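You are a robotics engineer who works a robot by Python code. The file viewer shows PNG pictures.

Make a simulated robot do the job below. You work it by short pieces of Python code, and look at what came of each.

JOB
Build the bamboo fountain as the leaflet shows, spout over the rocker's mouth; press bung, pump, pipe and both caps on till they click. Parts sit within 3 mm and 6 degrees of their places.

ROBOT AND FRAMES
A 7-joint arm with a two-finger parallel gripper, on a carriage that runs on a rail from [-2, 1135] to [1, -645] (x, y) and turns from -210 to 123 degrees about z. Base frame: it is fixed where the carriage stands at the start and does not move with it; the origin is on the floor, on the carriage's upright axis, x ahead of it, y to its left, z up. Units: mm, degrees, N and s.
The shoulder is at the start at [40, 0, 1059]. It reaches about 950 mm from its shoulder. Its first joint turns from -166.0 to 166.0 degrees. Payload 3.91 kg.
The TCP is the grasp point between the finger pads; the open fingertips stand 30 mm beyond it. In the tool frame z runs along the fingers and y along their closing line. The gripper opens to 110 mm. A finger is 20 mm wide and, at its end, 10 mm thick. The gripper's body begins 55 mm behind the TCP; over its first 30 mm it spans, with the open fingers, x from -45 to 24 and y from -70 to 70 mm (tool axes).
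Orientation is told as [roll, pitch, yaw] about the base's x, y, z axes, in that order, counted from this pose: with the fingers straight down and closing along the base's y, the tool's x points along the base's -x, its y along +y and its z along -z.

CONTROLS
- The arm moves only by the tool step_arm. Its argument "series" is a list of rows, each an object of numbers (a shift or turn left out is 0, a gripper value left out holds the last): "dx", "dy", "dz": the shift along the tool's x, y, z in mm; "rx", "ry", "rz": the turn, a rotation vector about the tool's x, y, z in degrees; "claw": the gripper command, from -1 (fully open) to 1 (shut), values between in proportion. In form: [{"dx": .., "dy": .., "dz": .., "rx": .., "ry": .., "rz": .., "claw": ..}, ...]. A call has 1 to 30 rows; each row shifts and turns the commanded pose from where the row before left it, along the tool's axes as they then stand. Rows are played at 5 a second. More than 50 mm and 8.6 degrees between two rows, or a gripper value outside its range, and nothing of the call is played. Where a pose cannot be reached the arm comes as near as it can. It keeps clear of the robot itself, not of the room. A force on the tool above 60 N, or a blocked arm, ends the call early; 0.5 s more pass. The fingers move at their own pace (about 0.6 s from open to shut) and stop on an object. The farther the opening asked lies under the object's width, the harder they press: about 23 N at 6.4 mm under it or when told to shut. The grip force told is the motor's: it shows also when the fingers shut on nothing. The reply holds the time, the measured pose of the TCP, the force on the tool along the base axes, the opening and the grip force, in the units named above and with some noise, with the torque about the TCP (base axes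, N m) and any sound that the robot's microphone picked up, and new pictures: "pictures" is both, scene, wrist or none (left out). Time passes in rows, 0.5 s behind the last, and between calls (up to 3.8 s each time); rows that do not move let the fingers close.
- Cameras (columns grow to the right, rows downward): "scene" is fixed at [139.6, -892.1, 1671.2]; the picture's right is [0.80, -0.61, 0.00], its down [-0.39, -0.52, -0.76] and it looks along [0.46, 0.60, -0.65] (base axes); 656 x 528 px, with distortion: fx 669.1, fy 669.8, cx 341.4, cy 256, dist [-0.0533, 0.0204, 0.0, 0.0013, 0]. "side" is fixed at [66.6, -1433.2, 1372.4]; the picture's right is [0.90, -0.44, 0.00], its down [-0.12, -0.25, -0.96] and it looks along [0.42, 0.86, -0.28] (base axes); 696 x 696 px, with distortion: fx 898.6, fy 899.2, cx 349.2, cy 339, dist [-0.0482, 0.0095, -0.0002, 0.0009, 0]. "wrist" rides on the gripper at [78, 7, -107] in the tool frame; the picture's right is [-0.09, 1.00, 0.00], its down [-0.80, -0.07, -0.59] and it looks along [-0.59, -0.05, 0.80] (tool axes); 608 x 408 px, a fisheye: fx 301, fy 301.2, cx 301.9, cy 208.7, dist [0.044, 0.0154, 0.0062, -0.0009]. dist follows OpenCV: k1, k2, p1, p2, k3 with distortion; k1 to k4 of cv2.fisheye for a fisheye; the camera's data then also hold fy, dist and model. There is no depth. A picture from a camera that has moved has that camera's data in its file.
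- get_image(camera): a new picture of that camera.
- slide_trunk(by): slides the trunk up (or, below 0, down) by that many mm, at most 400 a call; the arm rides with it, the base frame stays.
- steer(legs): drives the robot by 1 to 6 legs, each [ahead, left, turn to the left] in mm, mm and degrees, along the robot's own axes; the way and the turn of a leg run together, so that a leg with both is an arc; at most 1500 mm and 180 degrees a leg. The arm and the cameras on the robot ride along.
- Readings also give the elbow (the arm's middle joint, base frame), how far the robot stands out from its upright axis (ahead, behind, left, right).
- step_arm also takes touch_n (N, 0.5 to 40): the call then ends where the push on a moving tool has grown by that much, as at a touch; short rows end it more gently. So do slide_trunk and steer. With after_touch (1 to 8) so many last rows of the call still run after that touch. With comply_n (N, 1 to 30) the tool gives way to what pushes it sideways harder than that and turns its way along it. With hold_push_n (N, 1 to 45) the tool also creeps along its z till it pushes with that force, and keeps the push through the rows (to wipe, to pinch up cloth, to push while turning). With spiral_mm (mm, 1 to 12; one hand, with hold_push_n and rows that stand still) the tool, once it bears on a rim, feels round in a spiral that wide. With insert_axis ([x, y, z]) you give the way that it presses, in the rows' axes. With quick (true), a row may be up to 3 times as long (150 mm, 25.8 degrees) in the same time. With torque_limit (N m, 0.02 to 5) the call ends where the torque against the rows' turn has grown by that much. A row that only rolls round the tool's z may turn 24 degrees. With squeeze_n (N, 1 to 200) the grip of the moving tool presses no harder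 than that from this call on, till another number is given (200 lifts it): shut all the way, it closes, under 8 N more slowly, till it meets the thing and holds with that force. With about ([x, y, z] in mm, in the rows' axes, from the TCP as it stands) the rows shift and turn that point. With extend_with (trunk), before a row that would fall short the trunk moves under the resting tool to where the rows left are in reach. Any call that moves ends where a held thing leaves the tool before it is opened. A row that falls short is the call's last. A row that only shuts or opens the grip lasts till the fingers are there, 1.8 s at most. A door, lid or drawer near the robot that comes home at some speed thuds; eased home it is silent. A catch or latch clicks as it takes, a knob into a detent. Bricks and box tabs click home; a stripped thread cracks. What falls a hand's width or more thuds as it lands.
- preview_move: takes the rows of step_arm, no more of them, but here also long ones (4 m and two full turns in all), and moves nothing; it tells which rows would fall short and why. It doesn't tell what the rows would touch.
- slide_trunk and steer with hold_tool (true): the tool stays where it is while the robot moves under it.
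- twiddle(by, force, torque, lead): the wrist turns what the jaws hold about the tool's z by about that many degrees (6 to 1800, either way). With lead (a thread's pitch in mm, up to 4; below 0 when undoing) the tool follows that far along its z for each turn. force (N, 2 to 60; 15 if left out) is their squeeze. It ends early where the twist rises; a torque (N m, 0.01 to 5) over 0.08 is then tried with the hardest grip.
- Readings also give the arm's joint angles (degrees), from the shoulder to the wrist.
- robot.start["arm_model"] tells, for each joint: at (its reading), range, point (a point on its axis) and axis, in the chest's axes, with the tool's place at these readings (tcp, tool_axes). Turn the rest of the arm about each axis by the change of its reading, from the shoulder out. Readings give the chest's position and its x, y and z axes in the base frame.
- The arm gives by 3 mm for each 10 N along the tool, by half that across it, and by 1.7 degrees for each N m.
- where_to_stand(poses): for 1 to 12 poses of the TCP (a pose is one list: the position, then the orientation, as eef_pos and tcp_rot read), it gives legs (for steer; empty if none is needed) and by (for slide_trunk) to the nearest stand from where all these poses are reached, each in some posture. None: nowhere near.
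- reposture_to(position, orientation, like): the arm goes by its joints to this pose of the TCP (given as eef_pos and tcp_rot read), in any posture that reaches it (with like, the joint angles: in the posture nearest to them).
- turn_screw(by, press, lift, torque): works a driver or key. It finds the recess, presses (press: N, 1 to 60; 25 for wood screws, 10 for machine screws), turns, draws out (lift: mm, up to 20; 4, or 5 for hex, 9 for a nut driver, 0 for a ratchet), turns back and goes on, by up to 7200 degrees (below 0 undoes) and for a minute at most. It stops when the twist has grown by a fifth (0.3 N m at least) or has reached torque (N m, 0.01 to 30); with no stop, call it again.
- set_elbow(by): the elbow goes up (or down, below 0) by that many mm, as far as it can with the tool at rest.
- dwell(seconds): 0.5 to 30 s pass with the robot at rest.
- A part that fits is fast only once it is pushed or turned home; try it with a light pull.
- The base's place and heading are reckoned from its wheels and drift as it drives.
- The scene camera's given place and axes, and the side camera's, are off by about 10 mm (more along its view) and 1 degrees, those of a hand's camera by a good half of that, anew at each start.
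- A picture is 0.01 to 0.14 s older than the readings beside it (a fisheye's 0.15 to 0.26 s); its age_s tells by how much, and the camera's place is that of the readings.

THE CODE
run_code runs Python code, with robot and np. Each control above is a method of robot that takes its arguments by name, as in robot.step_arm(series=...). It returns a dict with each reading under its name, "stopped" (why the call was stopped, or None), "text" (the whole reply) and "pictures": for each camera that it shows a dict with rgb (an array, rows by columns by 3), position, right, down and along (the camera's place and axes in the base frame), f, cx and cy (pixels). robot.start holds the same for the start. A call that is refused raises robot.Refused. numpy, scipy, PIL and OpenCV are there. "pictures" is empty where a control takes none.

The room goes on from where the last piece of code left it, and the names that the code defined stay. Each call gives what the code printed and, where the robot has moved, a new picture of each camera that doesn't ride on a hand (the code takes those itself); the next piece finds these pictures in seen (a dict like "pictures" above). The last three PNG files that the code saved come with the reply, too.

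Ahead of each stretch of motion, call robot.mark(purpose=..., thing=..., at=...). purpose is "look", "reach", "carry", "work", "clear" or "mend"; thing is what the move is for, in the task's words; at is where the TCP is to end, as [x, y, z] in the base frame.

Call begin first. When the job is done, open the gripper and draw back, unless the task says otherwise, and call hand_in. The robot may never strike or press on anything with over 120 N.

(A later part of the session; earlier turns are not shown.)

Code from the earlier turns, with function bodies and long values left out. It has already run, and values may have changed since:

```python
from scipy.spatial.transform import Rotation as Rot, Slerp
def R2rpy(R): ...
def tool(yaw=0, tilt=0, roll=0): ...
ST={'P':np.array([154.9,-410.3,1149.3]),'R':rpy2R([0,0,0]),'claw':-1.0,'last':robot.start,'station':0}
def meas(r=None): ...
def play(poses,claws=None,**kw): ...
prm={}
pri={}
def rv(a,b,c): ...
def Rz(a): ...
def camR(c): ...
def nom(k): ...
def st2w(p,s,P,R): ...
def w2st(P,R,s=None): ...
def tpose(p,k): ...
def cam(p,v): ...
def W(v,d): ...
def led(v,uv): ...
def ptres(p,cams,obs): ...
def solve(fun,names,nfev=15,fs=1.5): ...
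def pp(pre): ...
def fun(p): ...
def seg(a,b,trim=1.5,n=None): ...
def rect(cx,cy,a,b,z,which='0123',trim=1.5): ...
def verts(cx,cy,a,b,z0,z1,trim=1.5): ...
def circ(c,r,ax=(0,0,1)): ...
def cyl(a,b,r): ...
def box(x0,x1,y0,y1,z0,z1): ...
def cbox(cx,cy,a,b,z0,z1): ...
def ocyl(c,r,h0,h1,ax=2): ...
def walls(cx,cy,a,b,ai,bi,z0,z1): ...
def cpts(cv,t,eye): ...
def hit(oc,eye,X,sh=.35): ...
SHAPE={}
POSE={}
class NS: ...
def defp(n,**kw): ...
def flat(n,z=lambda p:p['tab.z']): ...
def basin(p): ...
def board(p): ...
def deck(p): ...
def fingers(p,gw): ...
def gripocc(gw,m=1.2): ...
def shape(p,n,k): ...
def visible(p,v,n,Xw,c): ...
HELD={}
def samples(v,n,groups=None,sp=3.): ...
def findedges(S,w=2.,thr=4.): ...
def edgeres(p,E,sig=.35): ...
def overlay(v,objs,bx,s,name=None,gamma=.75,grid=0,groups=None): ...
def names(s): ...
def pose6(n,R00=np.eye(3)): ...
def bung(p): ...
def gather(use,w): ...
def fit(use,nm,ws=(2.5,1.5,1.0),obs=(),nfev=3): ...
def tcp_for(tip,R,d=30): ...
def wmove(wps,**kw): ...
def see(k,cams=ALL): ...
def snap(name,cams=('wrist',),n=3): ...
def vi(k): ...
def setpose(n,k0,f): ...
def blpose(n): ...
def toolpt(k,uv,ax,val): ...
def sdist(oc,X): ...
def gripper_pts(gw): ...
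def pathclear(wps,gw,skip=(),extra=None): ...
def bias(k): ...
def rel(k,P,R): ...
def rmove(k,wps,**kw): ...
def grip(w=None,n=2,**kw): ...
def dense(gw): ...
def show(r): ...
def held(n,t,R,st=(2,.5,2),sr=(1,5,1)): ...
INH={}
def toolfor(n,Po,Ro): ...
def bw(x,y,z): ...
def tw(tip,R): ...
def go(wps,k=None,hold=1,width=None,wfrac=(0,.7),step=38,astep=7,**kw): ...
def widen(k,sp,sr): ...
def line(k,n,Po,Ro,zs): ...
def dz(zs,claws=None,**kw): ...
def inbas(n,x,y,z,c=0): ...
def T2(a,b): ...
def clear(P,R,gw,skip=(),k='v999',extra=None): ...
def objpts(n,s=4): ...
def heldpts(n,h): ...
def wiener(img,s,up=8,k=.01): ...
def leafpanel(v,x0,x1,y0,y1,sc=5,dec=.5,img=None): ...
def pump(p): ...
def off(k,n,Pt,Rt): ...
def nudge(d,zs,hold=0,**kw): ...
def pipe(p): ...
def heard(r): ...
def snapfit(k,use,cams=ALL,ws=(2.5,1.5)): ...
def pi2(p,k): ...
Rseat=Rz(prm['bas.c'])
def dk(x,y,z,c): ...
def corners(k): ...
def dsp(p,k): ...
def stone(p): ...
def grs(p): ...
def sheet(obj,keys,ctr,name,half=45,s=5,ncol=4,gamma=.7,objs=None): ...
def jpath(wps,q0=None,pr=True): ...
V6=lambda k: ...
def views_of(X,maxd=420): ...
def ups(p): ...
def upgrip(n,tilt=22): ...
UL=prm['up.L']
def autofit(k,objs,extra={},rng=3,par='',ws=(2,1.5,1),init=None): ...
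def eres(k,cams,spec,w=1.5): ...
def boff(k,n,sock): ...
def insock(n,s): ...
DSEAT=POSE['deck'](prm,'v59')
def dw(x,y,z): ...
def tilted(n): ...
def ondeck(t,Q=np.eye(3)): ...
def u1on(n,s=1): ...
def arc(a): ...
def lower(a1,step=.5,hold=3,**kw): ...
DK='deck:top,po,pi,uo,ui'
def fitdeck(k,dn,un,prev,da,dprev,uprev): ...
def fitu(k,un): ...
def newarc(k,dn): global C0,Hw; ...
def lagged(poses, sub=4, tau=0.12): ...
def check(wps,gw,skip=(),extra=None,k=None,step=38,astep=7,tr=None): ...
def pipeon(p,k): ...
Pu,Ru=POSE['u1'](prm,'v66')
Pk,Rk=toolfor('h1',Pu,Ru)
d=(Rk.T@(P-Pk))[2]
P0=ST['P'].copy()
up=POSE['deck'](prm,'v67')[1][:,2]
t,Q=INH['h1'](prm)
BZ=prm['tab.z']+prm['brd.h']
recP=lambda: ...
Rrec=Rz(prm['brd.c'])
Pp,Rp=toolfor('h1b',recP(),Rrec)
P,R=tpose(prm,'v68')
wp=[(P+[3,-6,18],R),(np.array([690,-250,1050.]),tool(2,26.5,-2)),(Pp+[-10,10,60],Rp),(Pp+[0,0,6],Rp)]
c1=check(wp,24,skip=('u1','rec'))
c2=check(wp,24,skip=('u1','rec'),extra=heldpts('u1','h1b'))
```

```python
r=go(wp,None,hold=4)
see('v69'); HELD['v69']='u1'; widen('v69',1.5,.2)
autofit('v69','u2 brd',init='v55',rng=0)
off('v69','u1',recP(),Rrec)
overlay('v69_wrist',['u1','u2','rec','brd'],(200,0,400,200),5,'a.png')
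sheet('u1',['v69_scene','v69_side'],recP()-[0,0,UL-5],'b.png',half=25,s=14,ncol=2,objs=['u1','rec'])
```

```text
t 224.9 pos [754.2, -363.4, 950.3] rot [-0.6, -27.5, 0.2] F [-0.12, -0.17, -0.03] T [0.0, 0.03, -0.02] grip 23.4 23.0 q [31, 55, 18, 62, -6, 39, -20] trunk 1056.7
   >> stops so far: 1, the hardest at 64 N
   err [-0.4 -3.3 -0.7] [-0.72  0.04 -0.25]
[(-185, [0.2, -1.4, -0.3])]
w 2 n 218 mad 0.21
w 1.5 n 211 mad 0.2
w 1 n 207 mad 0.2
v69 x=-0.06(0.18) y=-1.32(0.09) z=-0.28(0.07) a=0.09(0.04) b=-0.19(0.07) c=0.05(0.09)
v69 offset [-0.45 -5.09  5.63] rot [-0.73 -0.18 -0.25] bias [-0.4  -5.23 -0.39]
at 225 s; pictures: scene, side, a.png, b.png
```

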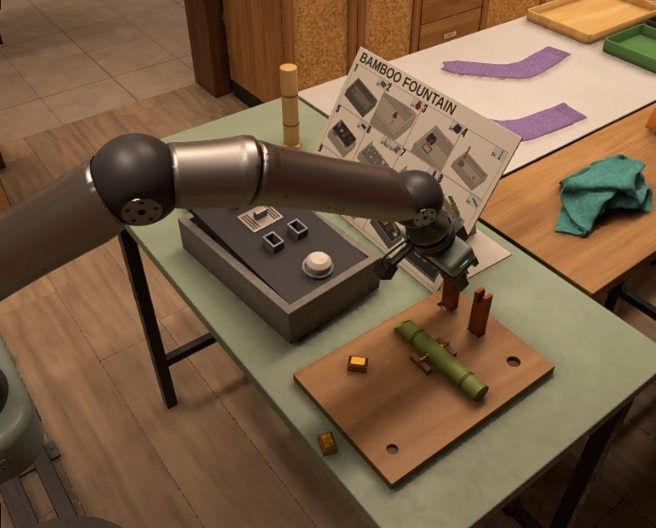

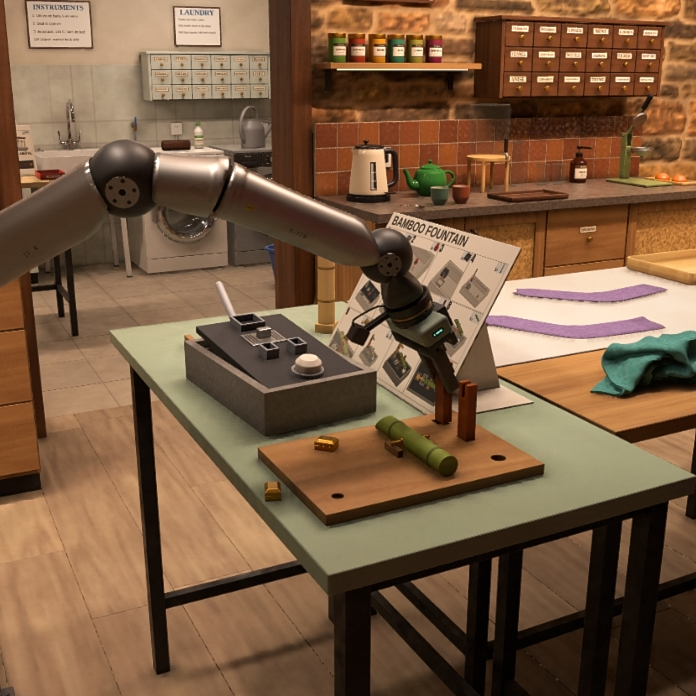

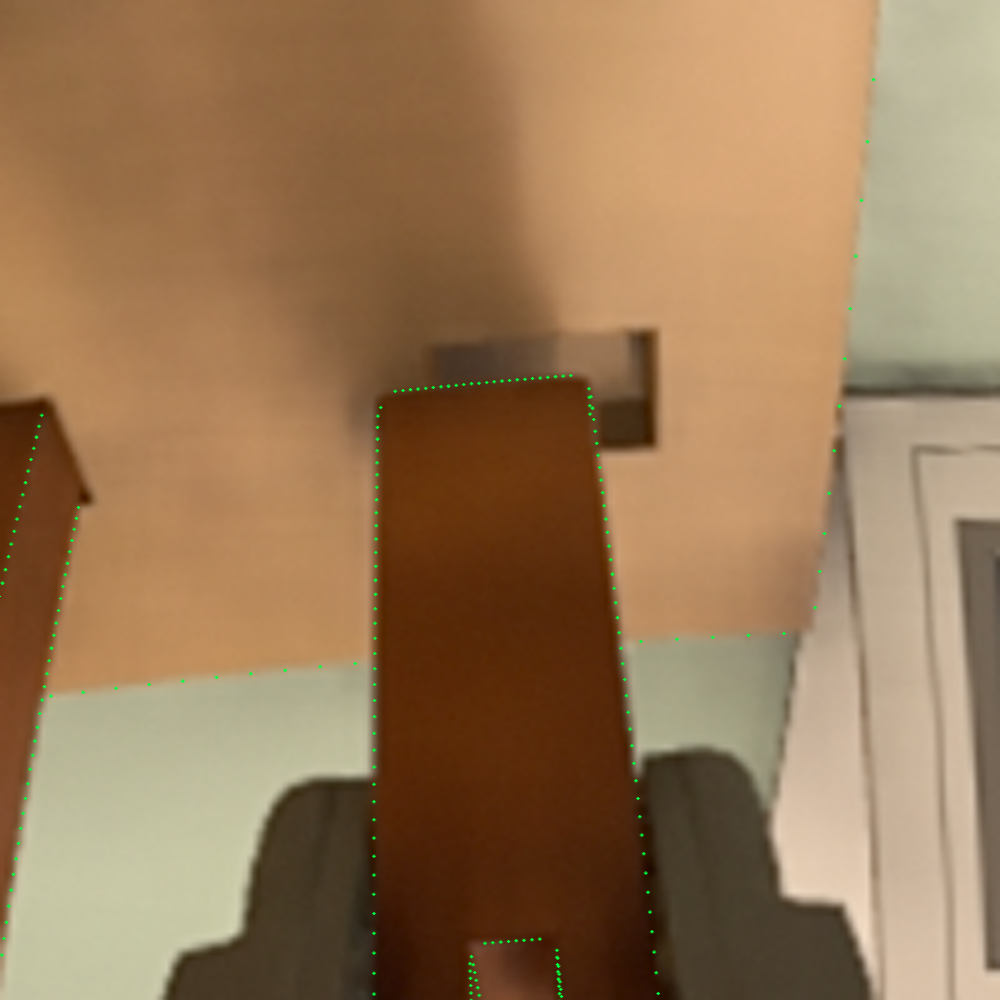

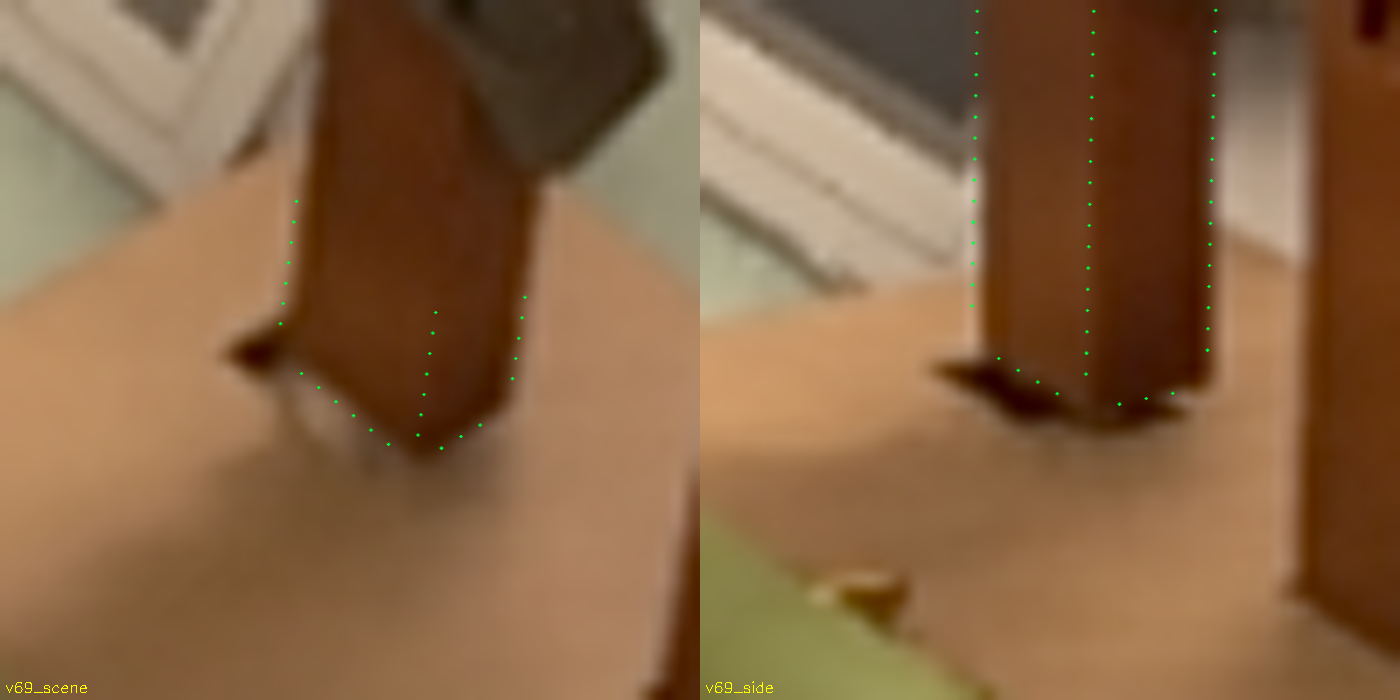

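```python
POSE['rec']=lambda p,k:(np.array([p['rec.x'],p['rec.y'],BZ+.35]),Rz(p['brd.c']))
fit({'v69_wrist':'rec','v56_wrist':'rec','v62_wrist':'rec'},'rec',ws=(2,1.5,1)); pp('rec')
prm['rec.x']+=0.25
print(recP())
r=play(line('v69','h1b',recP(),Rrec,[4.5,2.5,2.5,2.5,2.5]),touch_n=3)
see('v70'); HELD['v70']='u1'; widen('v70',1.5,.2)
autofit('v70','u2 brd rec',init='v69',rng=0)
Pu,Ru=POSE['u1'](prm,'v70'); dlt=Pu+Ru@[0,0,-UL]-recP()+[0,0,UL]; print('bottom offset',dlt); off('v70','u1',recP(),Rrec)
overlay('v70_wrist',['u1','u2','rec','brd'],(250,40,350,120),9,'a.png')
```

```text
w 2 n 50 mad 0.6
w 1.5 n 56 mad 0.61
w 1 n 52 mad 0.57
rec x=760.98(0.09) y=-358.68(0.06) a=9.01(0.09) b=13.23(0.06)
[ 761.23 -358.68  958.48]
t 226.1 pos [753.9, -359.2, 948.9] rot [0.2, -27.4, -0.2] F [-0.15, -0.19, -0.1] T [0.0, -0.02, 0.02] grip 23.4 23.2 q [31, 55, 18, 62, -6, 39, -20] trunk 1056.7
   >> stops so far: 1, the hardest at 64 N
   err [-0.9 -4.5  1. ] [-0.74 -0.04 -0.53]
[(-206, [0.1, -1.2, -0.0])]
w 2 n 242 mad 0.2
w 1.5 n 238 mad 0.2
w 1 n 232 mad 0.19
v70 x=0.26(0.12) y=-1.18(0.07) z=-0.07(0.07) a=0.06(0.04) b=-0.16(0.06) c=-0.06(0.07)
bottom offset [ 0.68 -0.44  3.75]
v70 offset [ 0.62 -0.46  3.75] rot [ 0.01 -0.04 -0.39] bias [ 0.24 -5.63  0.85]
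at 226 s; pictures: scene, side, a.png
```

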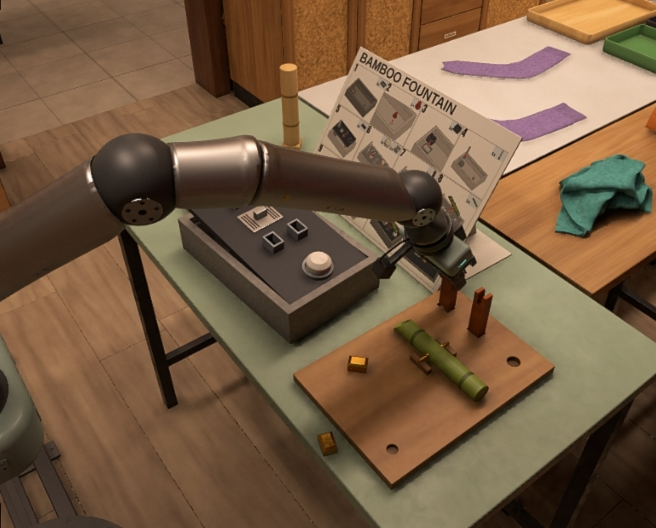

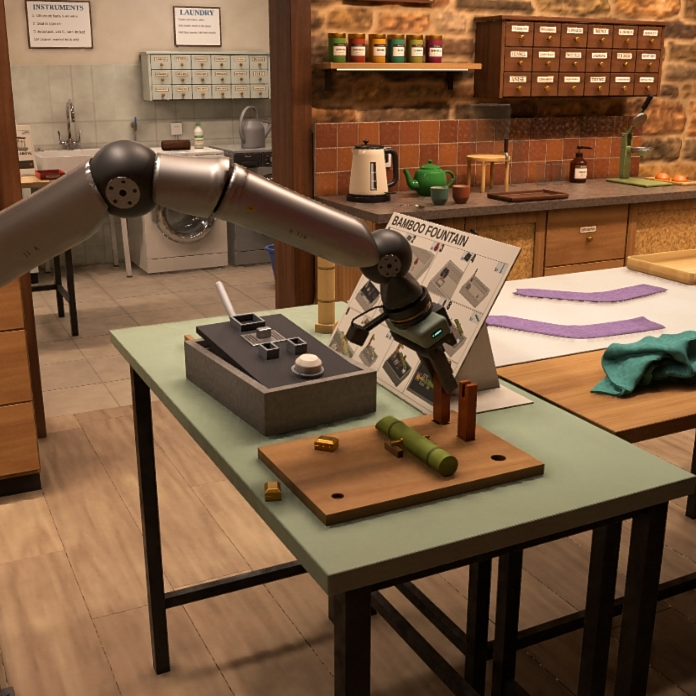

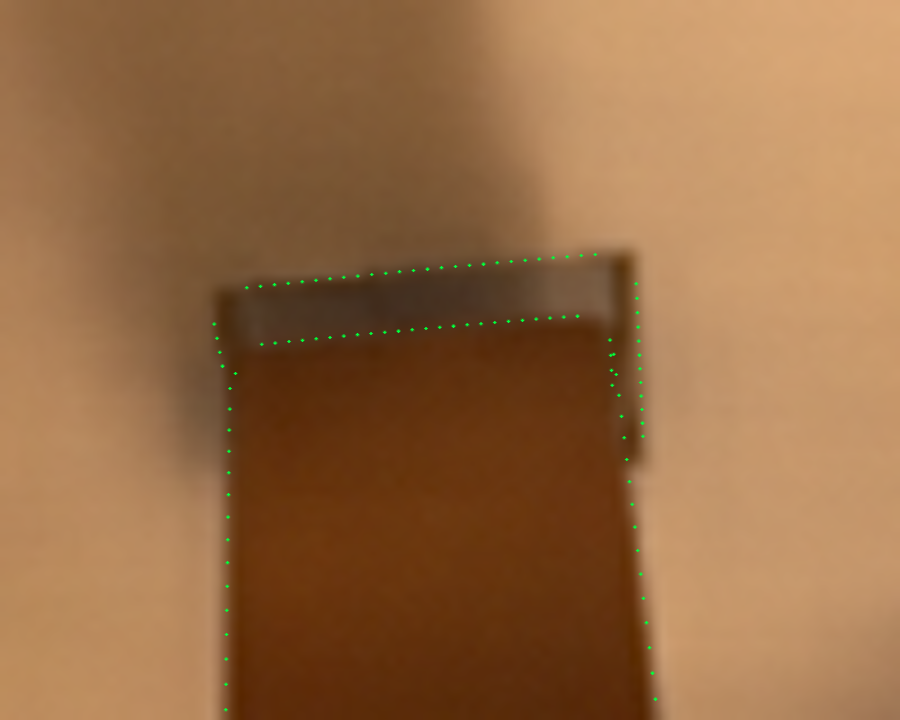

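```python
z0=meas()[0][2]
r=nudge((-0.9,0.4),[-1.5,-3,-5,-7.5,-10,-11.5,-13,-14],hold=2,touch_n=3); print('sank',z0-meas()[0][2])
see('v71'); HELD['v71']='u1'; widen('v71',1.5,.2)
autofit('v71','u2 brd',init='v70',rng=0); off('v71','u1',recP(),Rrec)
overlay('v71_wrist',['u1','u2','rec','brd'],(200,40,400,200),4,'a.png')
```

```text
t 228.5 pos [753.4, -357.8, 936.6] rot [0.2, -27.5, -0.2] F [-0.35, 0.5, 3.34] T [-0.01, -0.04, 0.02] grip 23.4 22.4 q [31, 56, 18, 63, -6, 38, -20] trunk 1056.7
   >> stops so far: 1, the hardest at 64 N
   >> stopped in row 10: the force on the tool changed by as much as was asked; the commanded pose now lies on the row's line, as far along as the tool got
sank 12.299999999999955
[(-185, [-0.2, -0.9, 0.6])]
w 2 n 222 mad 0.22
w 1.5 n 219 mad 0.21
w 1 n 212 mad 0.19
v71 x=-0.37(0.18) y=-0.92(0.09) z=0.68(0.07) a=0.08(0.04) b=-0.15(0.07) c=0.06(0.09)
v71 offset [-0.74  1.16 -8.45] rot [ 0.01 -0.05 -0.29] bias [ 0.31 -0.94 -0.03]
at 229 s; pictures: scene, side, a.png
```

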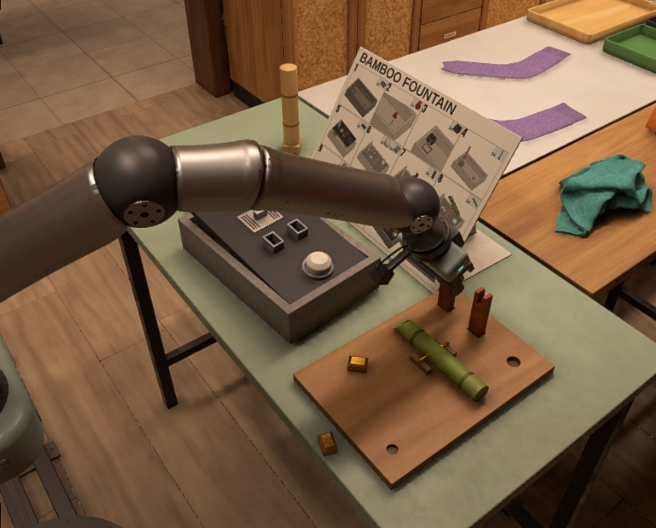

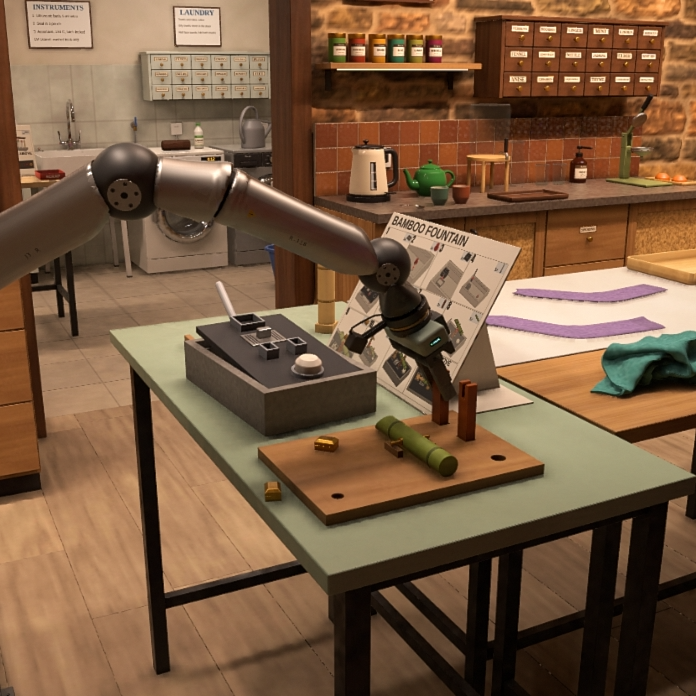

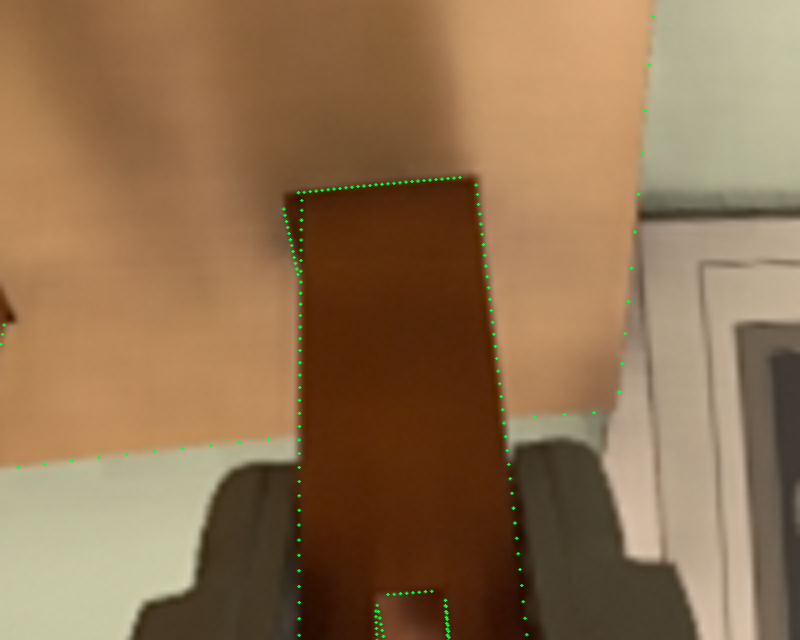

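```python
Pu,Ru=POSE['u1'](prm,'v71'); defp('u1r',x=(Pu[0],1),y=(Pu[1],1),z=(950.1,1),a=(0,.7),b=(0,.7),c=(-0.2,1.5)); setpose('u1',72,pose6('u1r'))
Pd,Rd=POSE['deck'](prm,'v71'); Pk,Rk=toolfor('hd',Pd,Rd); Pk=Pk+Rd@[-0.5,0,0]; print(Pk,R2rpy(Rk))
P,R=tpose(prm,'v71')
back=[(P-50*R[:,2],R)]
wp=[(P-80*R[:,2],R),(np.array([655,-240,1030.]),tool(-40,10)),(Pk-60*Rk[:,2],Rk),(Pk-32*Rk[:,2],Rk)]
print(check(back+wp,42,tr='u1',skip=('rec',)), check(back+wp,92,skip=('rec','u1','u2')), clear(Pk,Rk,90))
```

```text
[ 600.76 -119.09  963.52] [ -0.16   6.77 -84.99]
u1 [9, 9, 9, 9, 9, 10, 10, 10, 16, 23, 30, 36, 40, 40, 40, 40, 40, 40, 40, 40, 40, 40, 40, 40, 40, 40, 40, 40, 40, 40, 40, 40, 40, 40, 40, 40, 40, 40, 40, 40, 40, 40, 40, 40, 40, 40, 40, 40, 40, 40, 40, 40, 40, 40, 40, 40, 40, 40, 40, 40]
{'u1': 9.0, 'u2': 24.0, 'leaf': 31.7, 'deck': 16.0} {'leaf': 31.8, 'deck': 18.3} {'bas': 30.6, 'deck': 2.2, 'gr': 32.0}
at 229 s; pictures: none, as the robot has not moved
```

```python
r=grip(42,2)
r=go(back,'v71',hold=0,step=12,touch_n=4)
assert not r['stopped']
robot.mark(purpose='mend',thing='deck',at=list(Pk.round()))
r=go(wp,None,hold=4,width=92,wfrac=(.25,.7))
see('v72'); widen('v72',1.5,.2)
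autofit('v72',DK+' gr:ft,ht bas'); print(bias('v72')[0])
overlay('v72_wrist',['deck','gr','bas','fin','pipe'],(100,0,508,280),3,'a.png')
```

```text
t 229.3 pos [753.4, -357.7, 936.5] rot [0.2, -27.4, -0.2] F [-0.01, -0.27, 0.35] T [0.02, 0.03, 0.0] grip 42.6 0.0 q [31, 56, 18, 63, -6, 38, -20] trunk 1056.7
   >> stops so far: 1, the hardest at 64 N
   err [ 0.   0.1 -0.1] [ 0.   0.1 -0. ]
t 232.0 pos [731.6, -357.7, 980.9] rot [0.3, -27.6, -0.3] F [-0.6, 0.0, -0.2] T [0.02, 0.0, -0.02] grip 42.6 0.1 q [33, 49, 19, 68, -5, 39, -20] trunk 1056.7
   >> stops so far: 1, the hardest at 64 N
   err [ 1.4  0.2 -0. ] [ 0.09 -0.1  -0.05]
t 236.2 pos [603.2, -122.6, 995.6] rot [-0.1, 6.8, -85.0] F [0.09, -0.23, 0.02] T [-0.02, 0.01, 0.02] grip 91.5 0.1 q [2, 33, -3, 88, 10, 60, 75] trunk 1056.7
   >> stops so far: 1, the hardest at 64 N
   err [1.5 1.5 0.4] [ 0.04 -0.05 -0.  ]
[(-209, [1.0, -1.1, -0.1]), (-192, [1.0, -0.9, 0.2]), (-166, [0.7, 1.6, 0.1]), (-128, [-2.3, -0.3, 2.2]), (-66, [-2.5, 1.5, 0.6])]
w 2 n 366 mad 0.71
w 1.5 n 359 mad 0.69
w 1 n 319 mad 0.57
v72 x=1.28(0.06) y=-1.21(0.08) z=-0.09(0.07) a=0.11(0.08) b=0.35(0.05) c=-0.39(0.04)
[ 2.76 -0.19  0.13]
at 236 s; pictures: scene, side, a.png
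```

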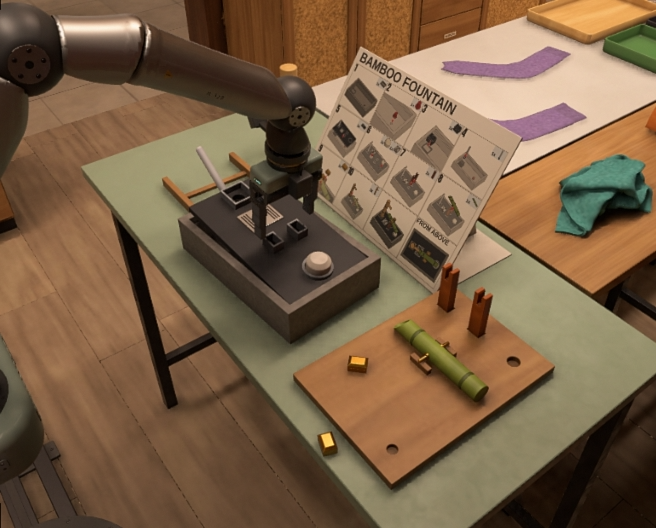

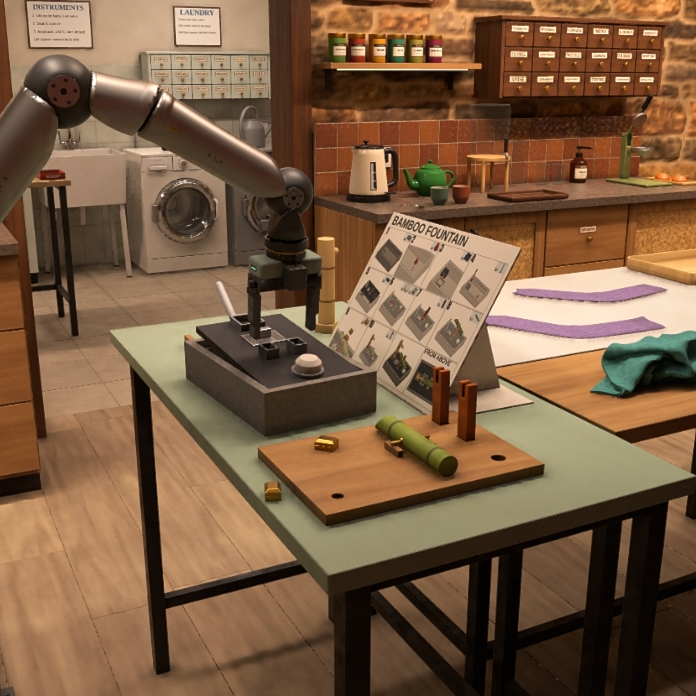

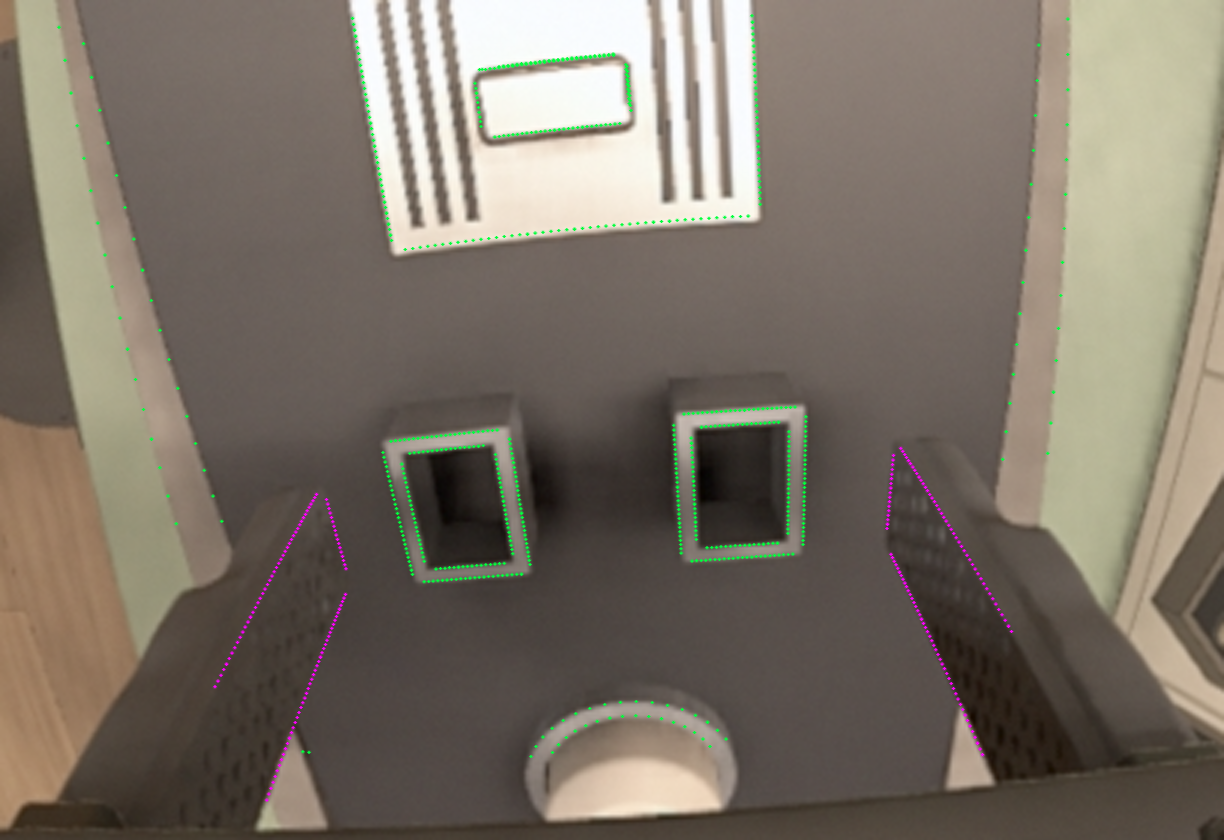

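```python
r=go([(Pk,Rk)],'v72',hold=3,step=10,width=86,touch_n=3)
see('v73'); widen('v73',1.5,.2)
autofit('v73',DK+' bas',init='v72',rng=0); P,R=tpose(prm,'v73'); print(Rk.T@(P-Pk),np.degrees(Rot.from_matrix(Rk.T@R).as_rotvec()))
overlay('v73_wrist',['deck','gr','bas','fin','pipe'],(100,0,508,280),2.5,'a.png')
```

```text
t 238.4 pos [598.7, -119.3, 962.9] rot [0.0, 6.6, -84.7] F [-0.03, 0.04, -0.19] T [-0.03, -0.01, 0.01] grip 86.5 0.1 q [2, 35, -3, 91, 10, 56, 74] trunk 1056.7
   >> stops so far: 1, the hardest at 64 N
   err [ 0.2  0.8 -0.4] [-0.03  0.17 -0.08]
[(-149, [2.5, -1.8, -0.5])]
w 2 n 257 mad 0.97
w 1.5 n 258 mad 0.95
w 1 n 248 mad 0.93
v73 x=2.32(0.04) y=-1.80(0.06) z=-0.52(0.07) a=0.10(0.07) b=0.01(0.05) c=-0.14(0.05)
[-0.91 -0.04  0.74] [-0.12 -0.08 -0.15]
at 238 s; pictures: scene, side, a.png
```

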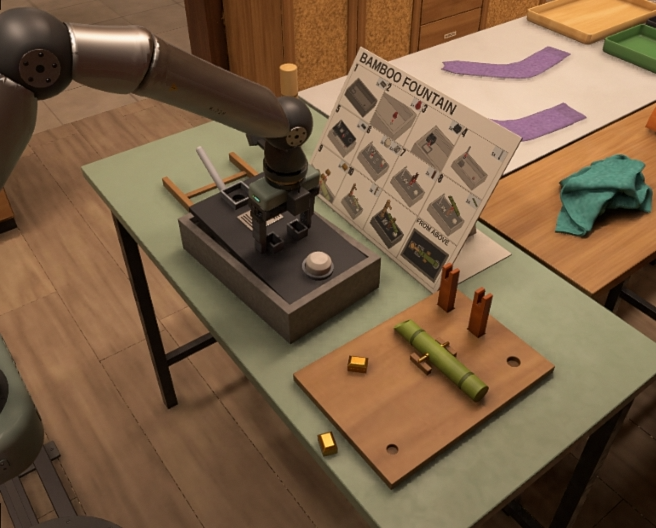

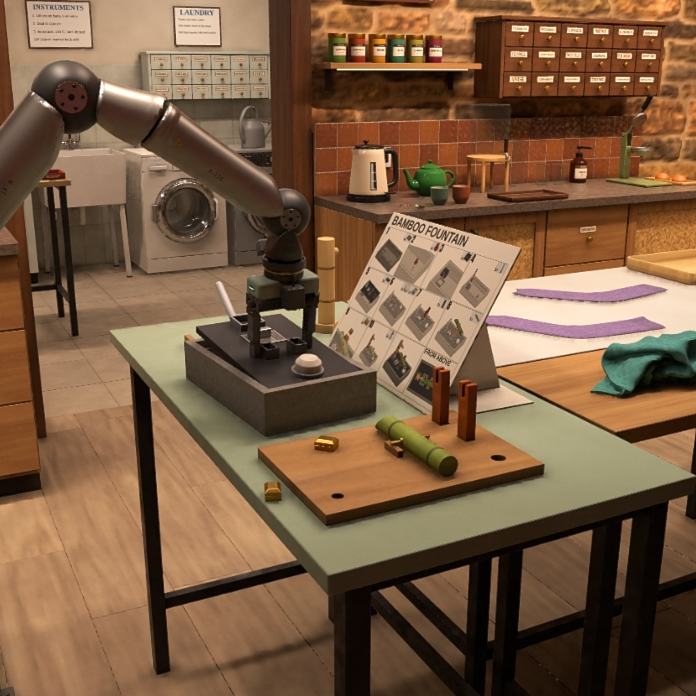

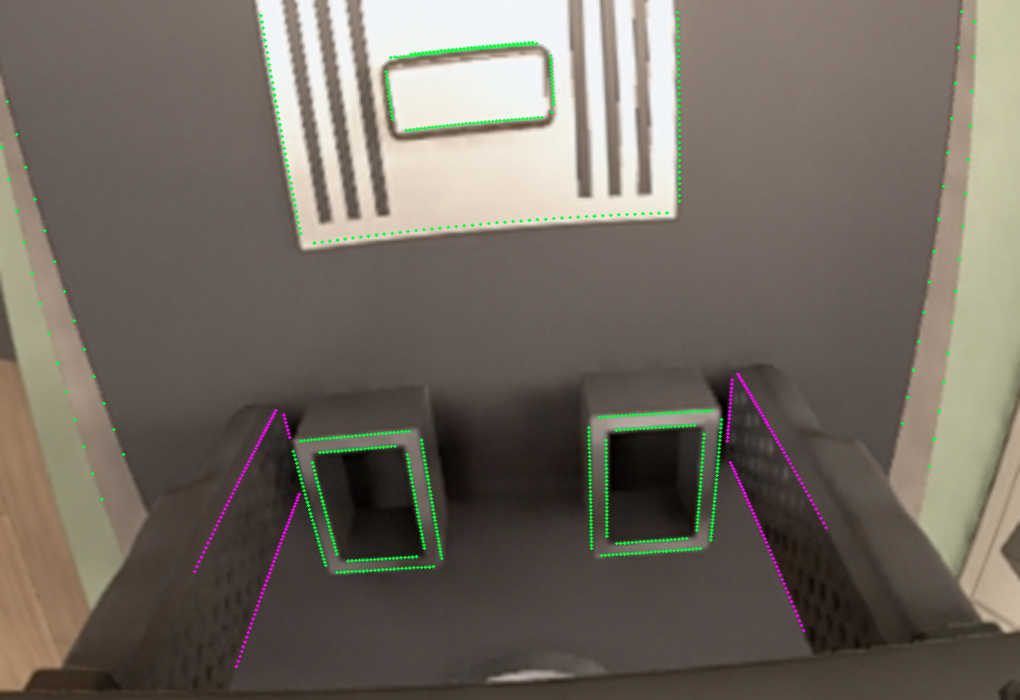

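```python
r=grip(None,2)
P,R=tpose(prm,'v73'); Pd,Rd=POSE['deck'](prm,'v73')
setpose('deck',74,held('hd4',R.T@(Pd-P),R.T@Rd,st=(1,.4,1.5),sr=(.3,3,.3)))
P0=ST['P'].copy(); R=ST['R']
r=play([(P0+np.array([0,y,z]),R) for y,z in [(0,1.5),(.3,3.5),(.6,6),(.8,9),(.8,13),(.8,18),(.5,23),(0,27),(0,29),(0,29),(0,29),(0,29)]],touch_n=13)
see('v74'); HELD['v74']='deck'; widen('v74',1.5,.2)
for c in 'xyzabc': prm['v74.'+c]=prm['v73.'+c]
fit({'v74_scene':DK+' gr:ft','v74_side':DK+' gr:ft','v74_wrist':DK},'hd4 v74.x v74.y v74.z',ws=(3,2,1.5)); pp('hd4 v74')
Pd,Rd=POSE['deck'](prm,'v74'); print([ (DSEAT[1].T@(Pd+Rd@[x,y,-11]-dw(0,0,0))).round(1) for x in(-84,84) for y in(-143.7,143.7)])
sheet('deck',['v74_scene','v74_side'],dw(0,30,20),'a.png',half=110,s=4,ncol=2,objs=['deck'],gamma=.55)
```

```text
t 239.2 pos [598.7, -119.3, 963.0] rot [0.0, 6.7, -84.7] F [-0.15, 0.36, 0.09] T [0.03, 0.01, 0.01] grip 74.5 23.0 q [2, 35, -3, 91, 10, 56, 74] trunk 1056.7
   >> stops so far: 1, the hardest at 64 N
   err [ 0.2  0.8 -0.3] [ 0.07  0.18 -0.08]
t 241.8 pos [598.9, -120.2, 991.8] rot [0.0, 6.5, -84.7] F [-0.11, 0.01, -6.93] T [-0.07, 0.01, 0.0] grip 74.5 22.7 q [1, 33, -4, 90, 10, 59, 75] trunk 1056.7
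   >> stops so far: 1, the hardest at 64 N
   err [ 0.4 -0.1 -0.5] [-0.13  0.17 -0.08]
w 3 n 535 mad 0.51
w 2 n 536 mad 0.52
w 1.5 n 534 mad 0.51
hd4 x=19.63(0.05) y=0.03(0.03) z=31.98(0.07) a=0.09(0.05) b=-0.10(0.04) c=0.06(0.04)
v74 x=1.59(0.16) y=-0.85(0.27) z=0.10(0.16) a=0.10 b=0.01 c=-0.14
[array([ -84. , -143.2,   19.3]), array([-83.3, 142.4,  51.2]), array([  84. , -143.6,   19.2]), array([ 84.7, 142. ,  51.1])]
at 242 s; pictures: scene, side, a.png
```

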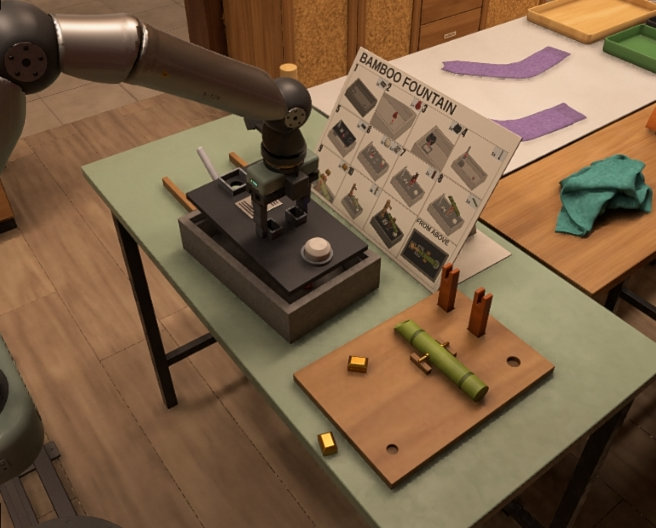

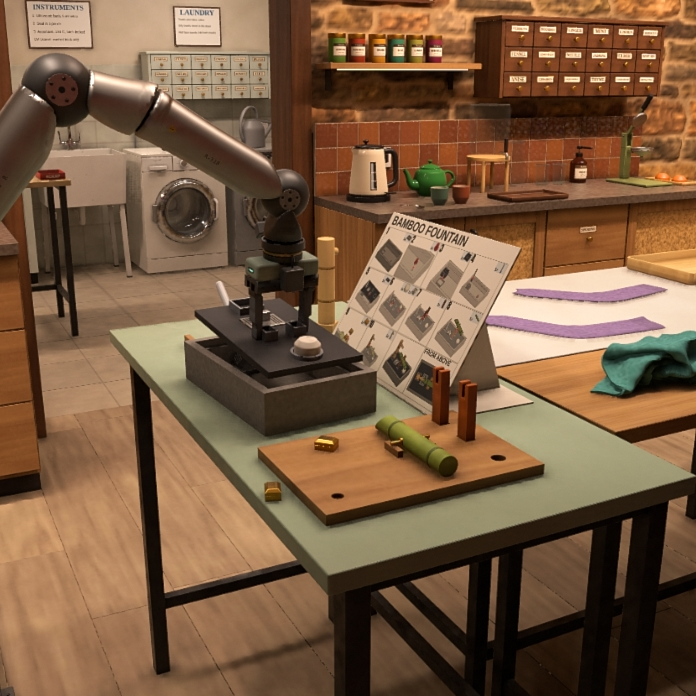

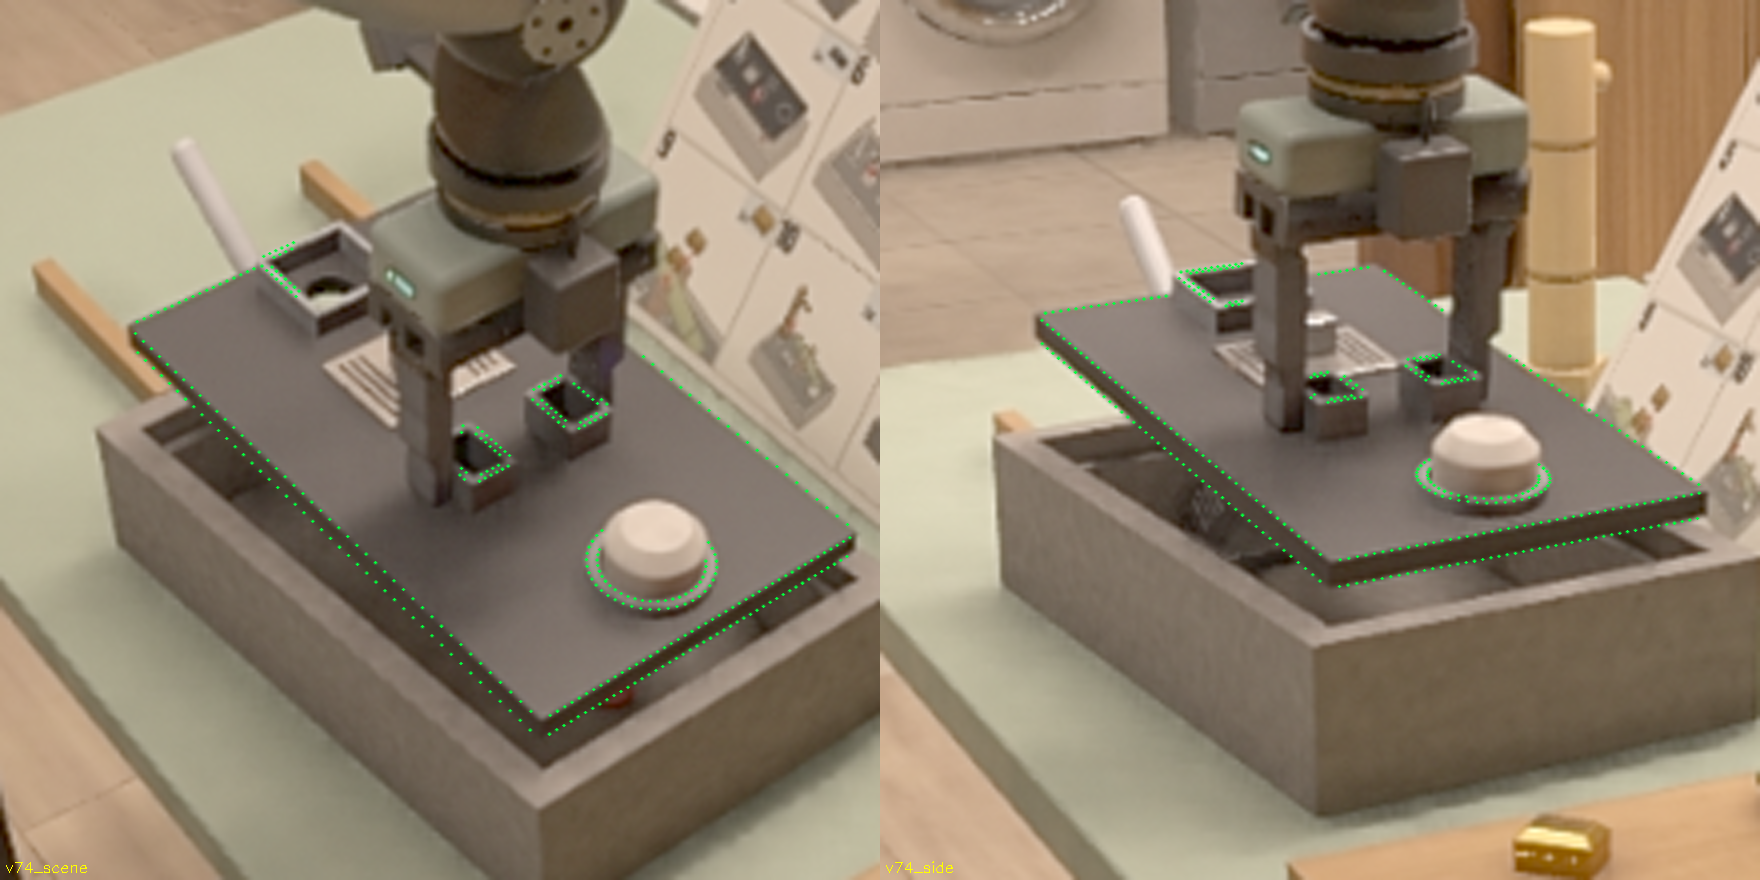

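```python
def deckpts(h):
    t,Q=INH[h](prm); X=objpts('deck'); X=np.vstack([X,objpts('gr')@Rz(180).T+[0,44.8,0]]); return X@Q.T+t
Rx90=Rseat@Rz(90)
dwp=[(dw(0,-45,44),Rseat@rv(2,0,0)),(dw(0,-78,40),Rseat@Rz(15)),(dw(0,-80,40),Rseat@Rz(50)),(dw(0,-72,36),Rx90),(dw(0,-70,22),Rx90)]
wp=[toolfor('hd4',p,R) for p,R in dwp]
sk=('deck','gr','stone','rec')
print(check(wp,75,skip=sk), check(wp,75,skip=sk,extra=deckpts('hd4'),tr='bas'))
r=go(wp,'v74',hold=4,step=25,astep=5.5)
see('v75'); HELD['v75']='deck'; widen('v75',1.5,.2)
for c in 'xyzabc': prm['v75.'+c]=prm['v74.'+c]*.5
fit({'v75_scene':DK+' gr:ft','v75_side':DK+' gr:ft'},'v75.x v75.y v75.z hd4.b',ws=(3,2,1.5)); pp('hd4 v75')
Pd,Rd=POSE['deck'](prm,'v75'); print([ (DSEAT[1].T@(Pd+Rd@[x,y,-11]-dw(0,0,0))).round(1) for x in(-84,84) for y in(-100,100)])
sheet('deck',['v75_scene','v75_side'],dw(0,30,20),'a.png',half=110,s=4,ncol=2,objs=['deck'],gamma=.55)
```

```text
bas [15, 15, 16, 17, 18, 20, 22, 23, 23, 24, 24, 24, 24, 24, 24, 24, 24, 24, 24, 24, 24, 24, 24, 24, 24, 24, 24, 24, 24, 24, 24, 24, 24, 24, 24, 24, 24, 23, 23, 23, 23, 23, 23, 23, 22, 22, 22, 21, 20, 17, 14, 12, 10, 9, 8, 8, 7]
{'bas': 33.6} {'bas': 6.3, 'pipe': 22.2, 'pump': 39.0}
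t 246.9 pos [624.1, -161.8, 970.0] rot [0.1, -0.1, 5.6] F [0.14, 0.35, -6.75] T [-0.01, -0.09, 0.05] grip 74.5 22.7 q [15, 38, 14, 85, -10, 58, -5] trunk 1056.6
   >> stops so far: 1, the hardest at 64 N
   err [ 2.3  1.4 -0.6] [ 0.05 -0.11  0.12]
w 3 n 400 mad 0.35
w 2 n 396 mad 0.34
w 1.5 n 394 mad 0.34
hd4 x=19.63 y=0.03 z=31.98 a=0.09 b=-0.03(0.04) c=0.06
v75 x=0.78(0.12) y=-1.06(0.18) z=0.40(0.12) a=0.05 b=0.00 c=-0.07
[array([ 101.1, -153.4,   10.4]), array([ -98.9, -154.2,    9.9]), array([100.4,  14.6,  10.7]), array([-99.6,  13.8,  10.1])]
at 247 s; pictures: scene, side, a.png
```

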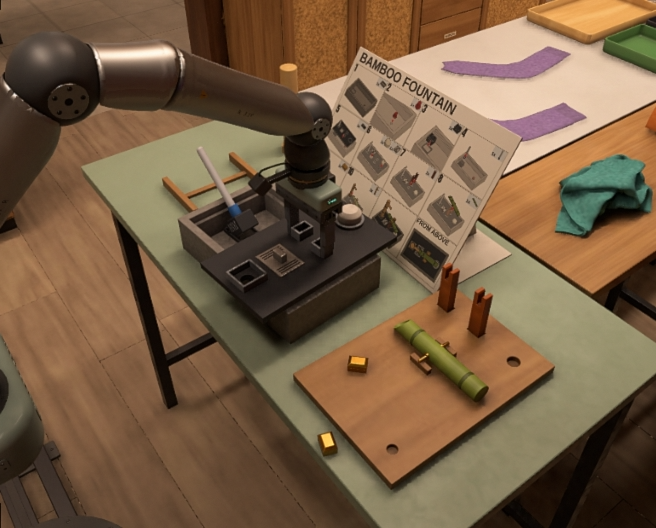

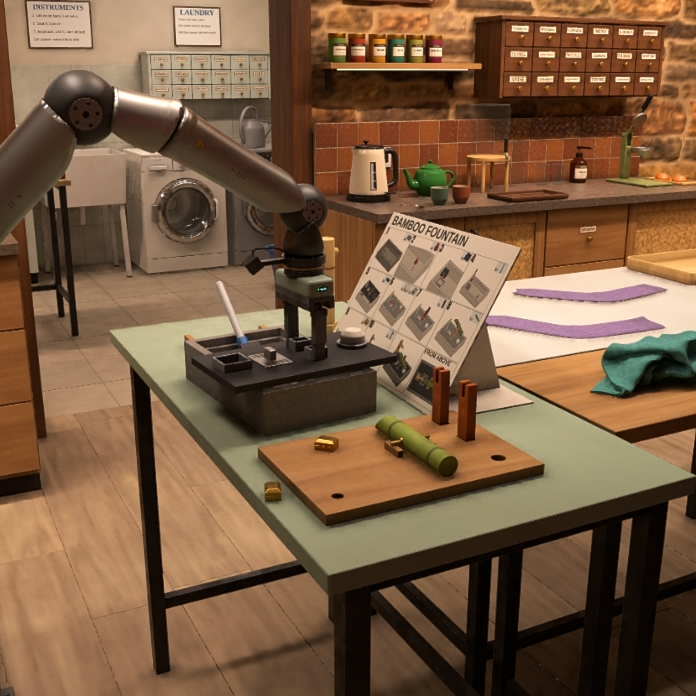

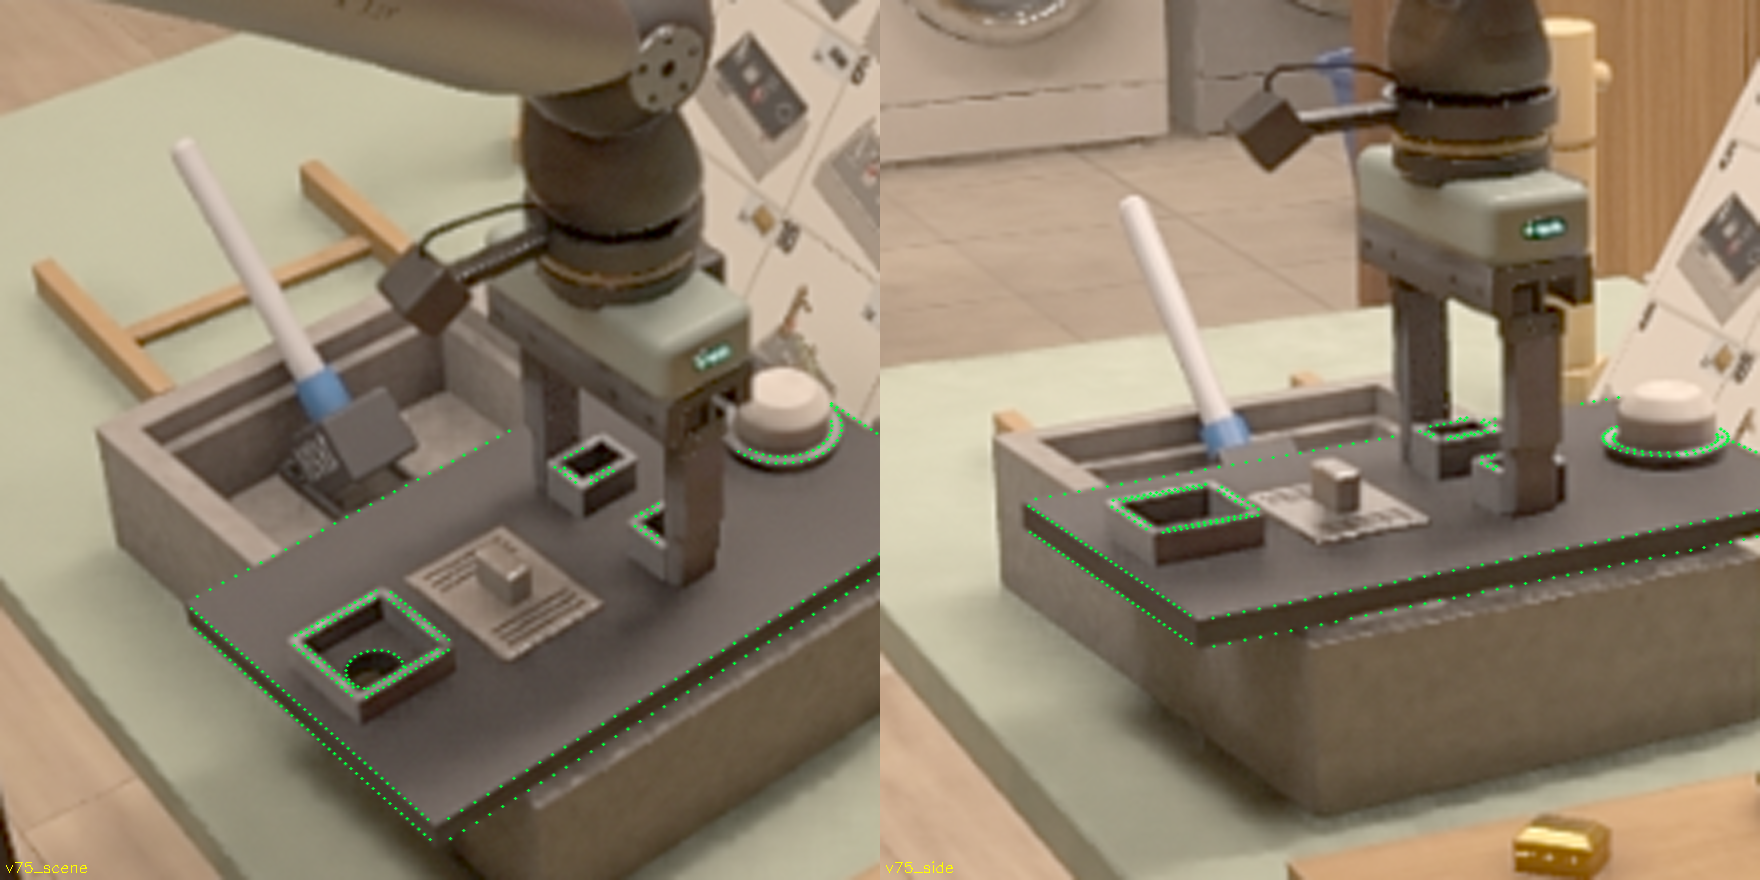

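```python
r=dz([-2,-4,-5.5,-7,-8,-8.5,-8.5,-8.5],touch_n=10)
see('v76'); HELD['v76']='deck'; widen('v76',1.5,.2)
defp('pl2',x=(587,4),y=(10,8),z=(880,8),a=(-40,6),b=(0,3),c=(5,3)); setpose('pump',74,pose6('pl2'))
u={k:'pipe:side,top,col' for k in ['v76_scene','v76_side']}
sheet('pipe',['v76_scene','v76_side','v76_wrist'],dw(0,150,20),'a.png',half=60,s=5,ncol=3,objs=['pipe','pump'],gamma=.55)
```

```text
t 248.7 pos [623.7, -162.8, 965.9] rot [0.0, -0.1, 5.5] F [-0.8, -0.08, 1.46] T [-0.48, -0.03, -0.23] grip 74.5 23.0 q [15, 38, 13, 85, -10, 58, -4] trunk 1056.7
   >> stops so far: 1, the hardest at 64 N
   err [1.9 0.4 3.8] [-0.05 -0.12  0.02]
at 249 s; pictures: scene, side, a.png
```

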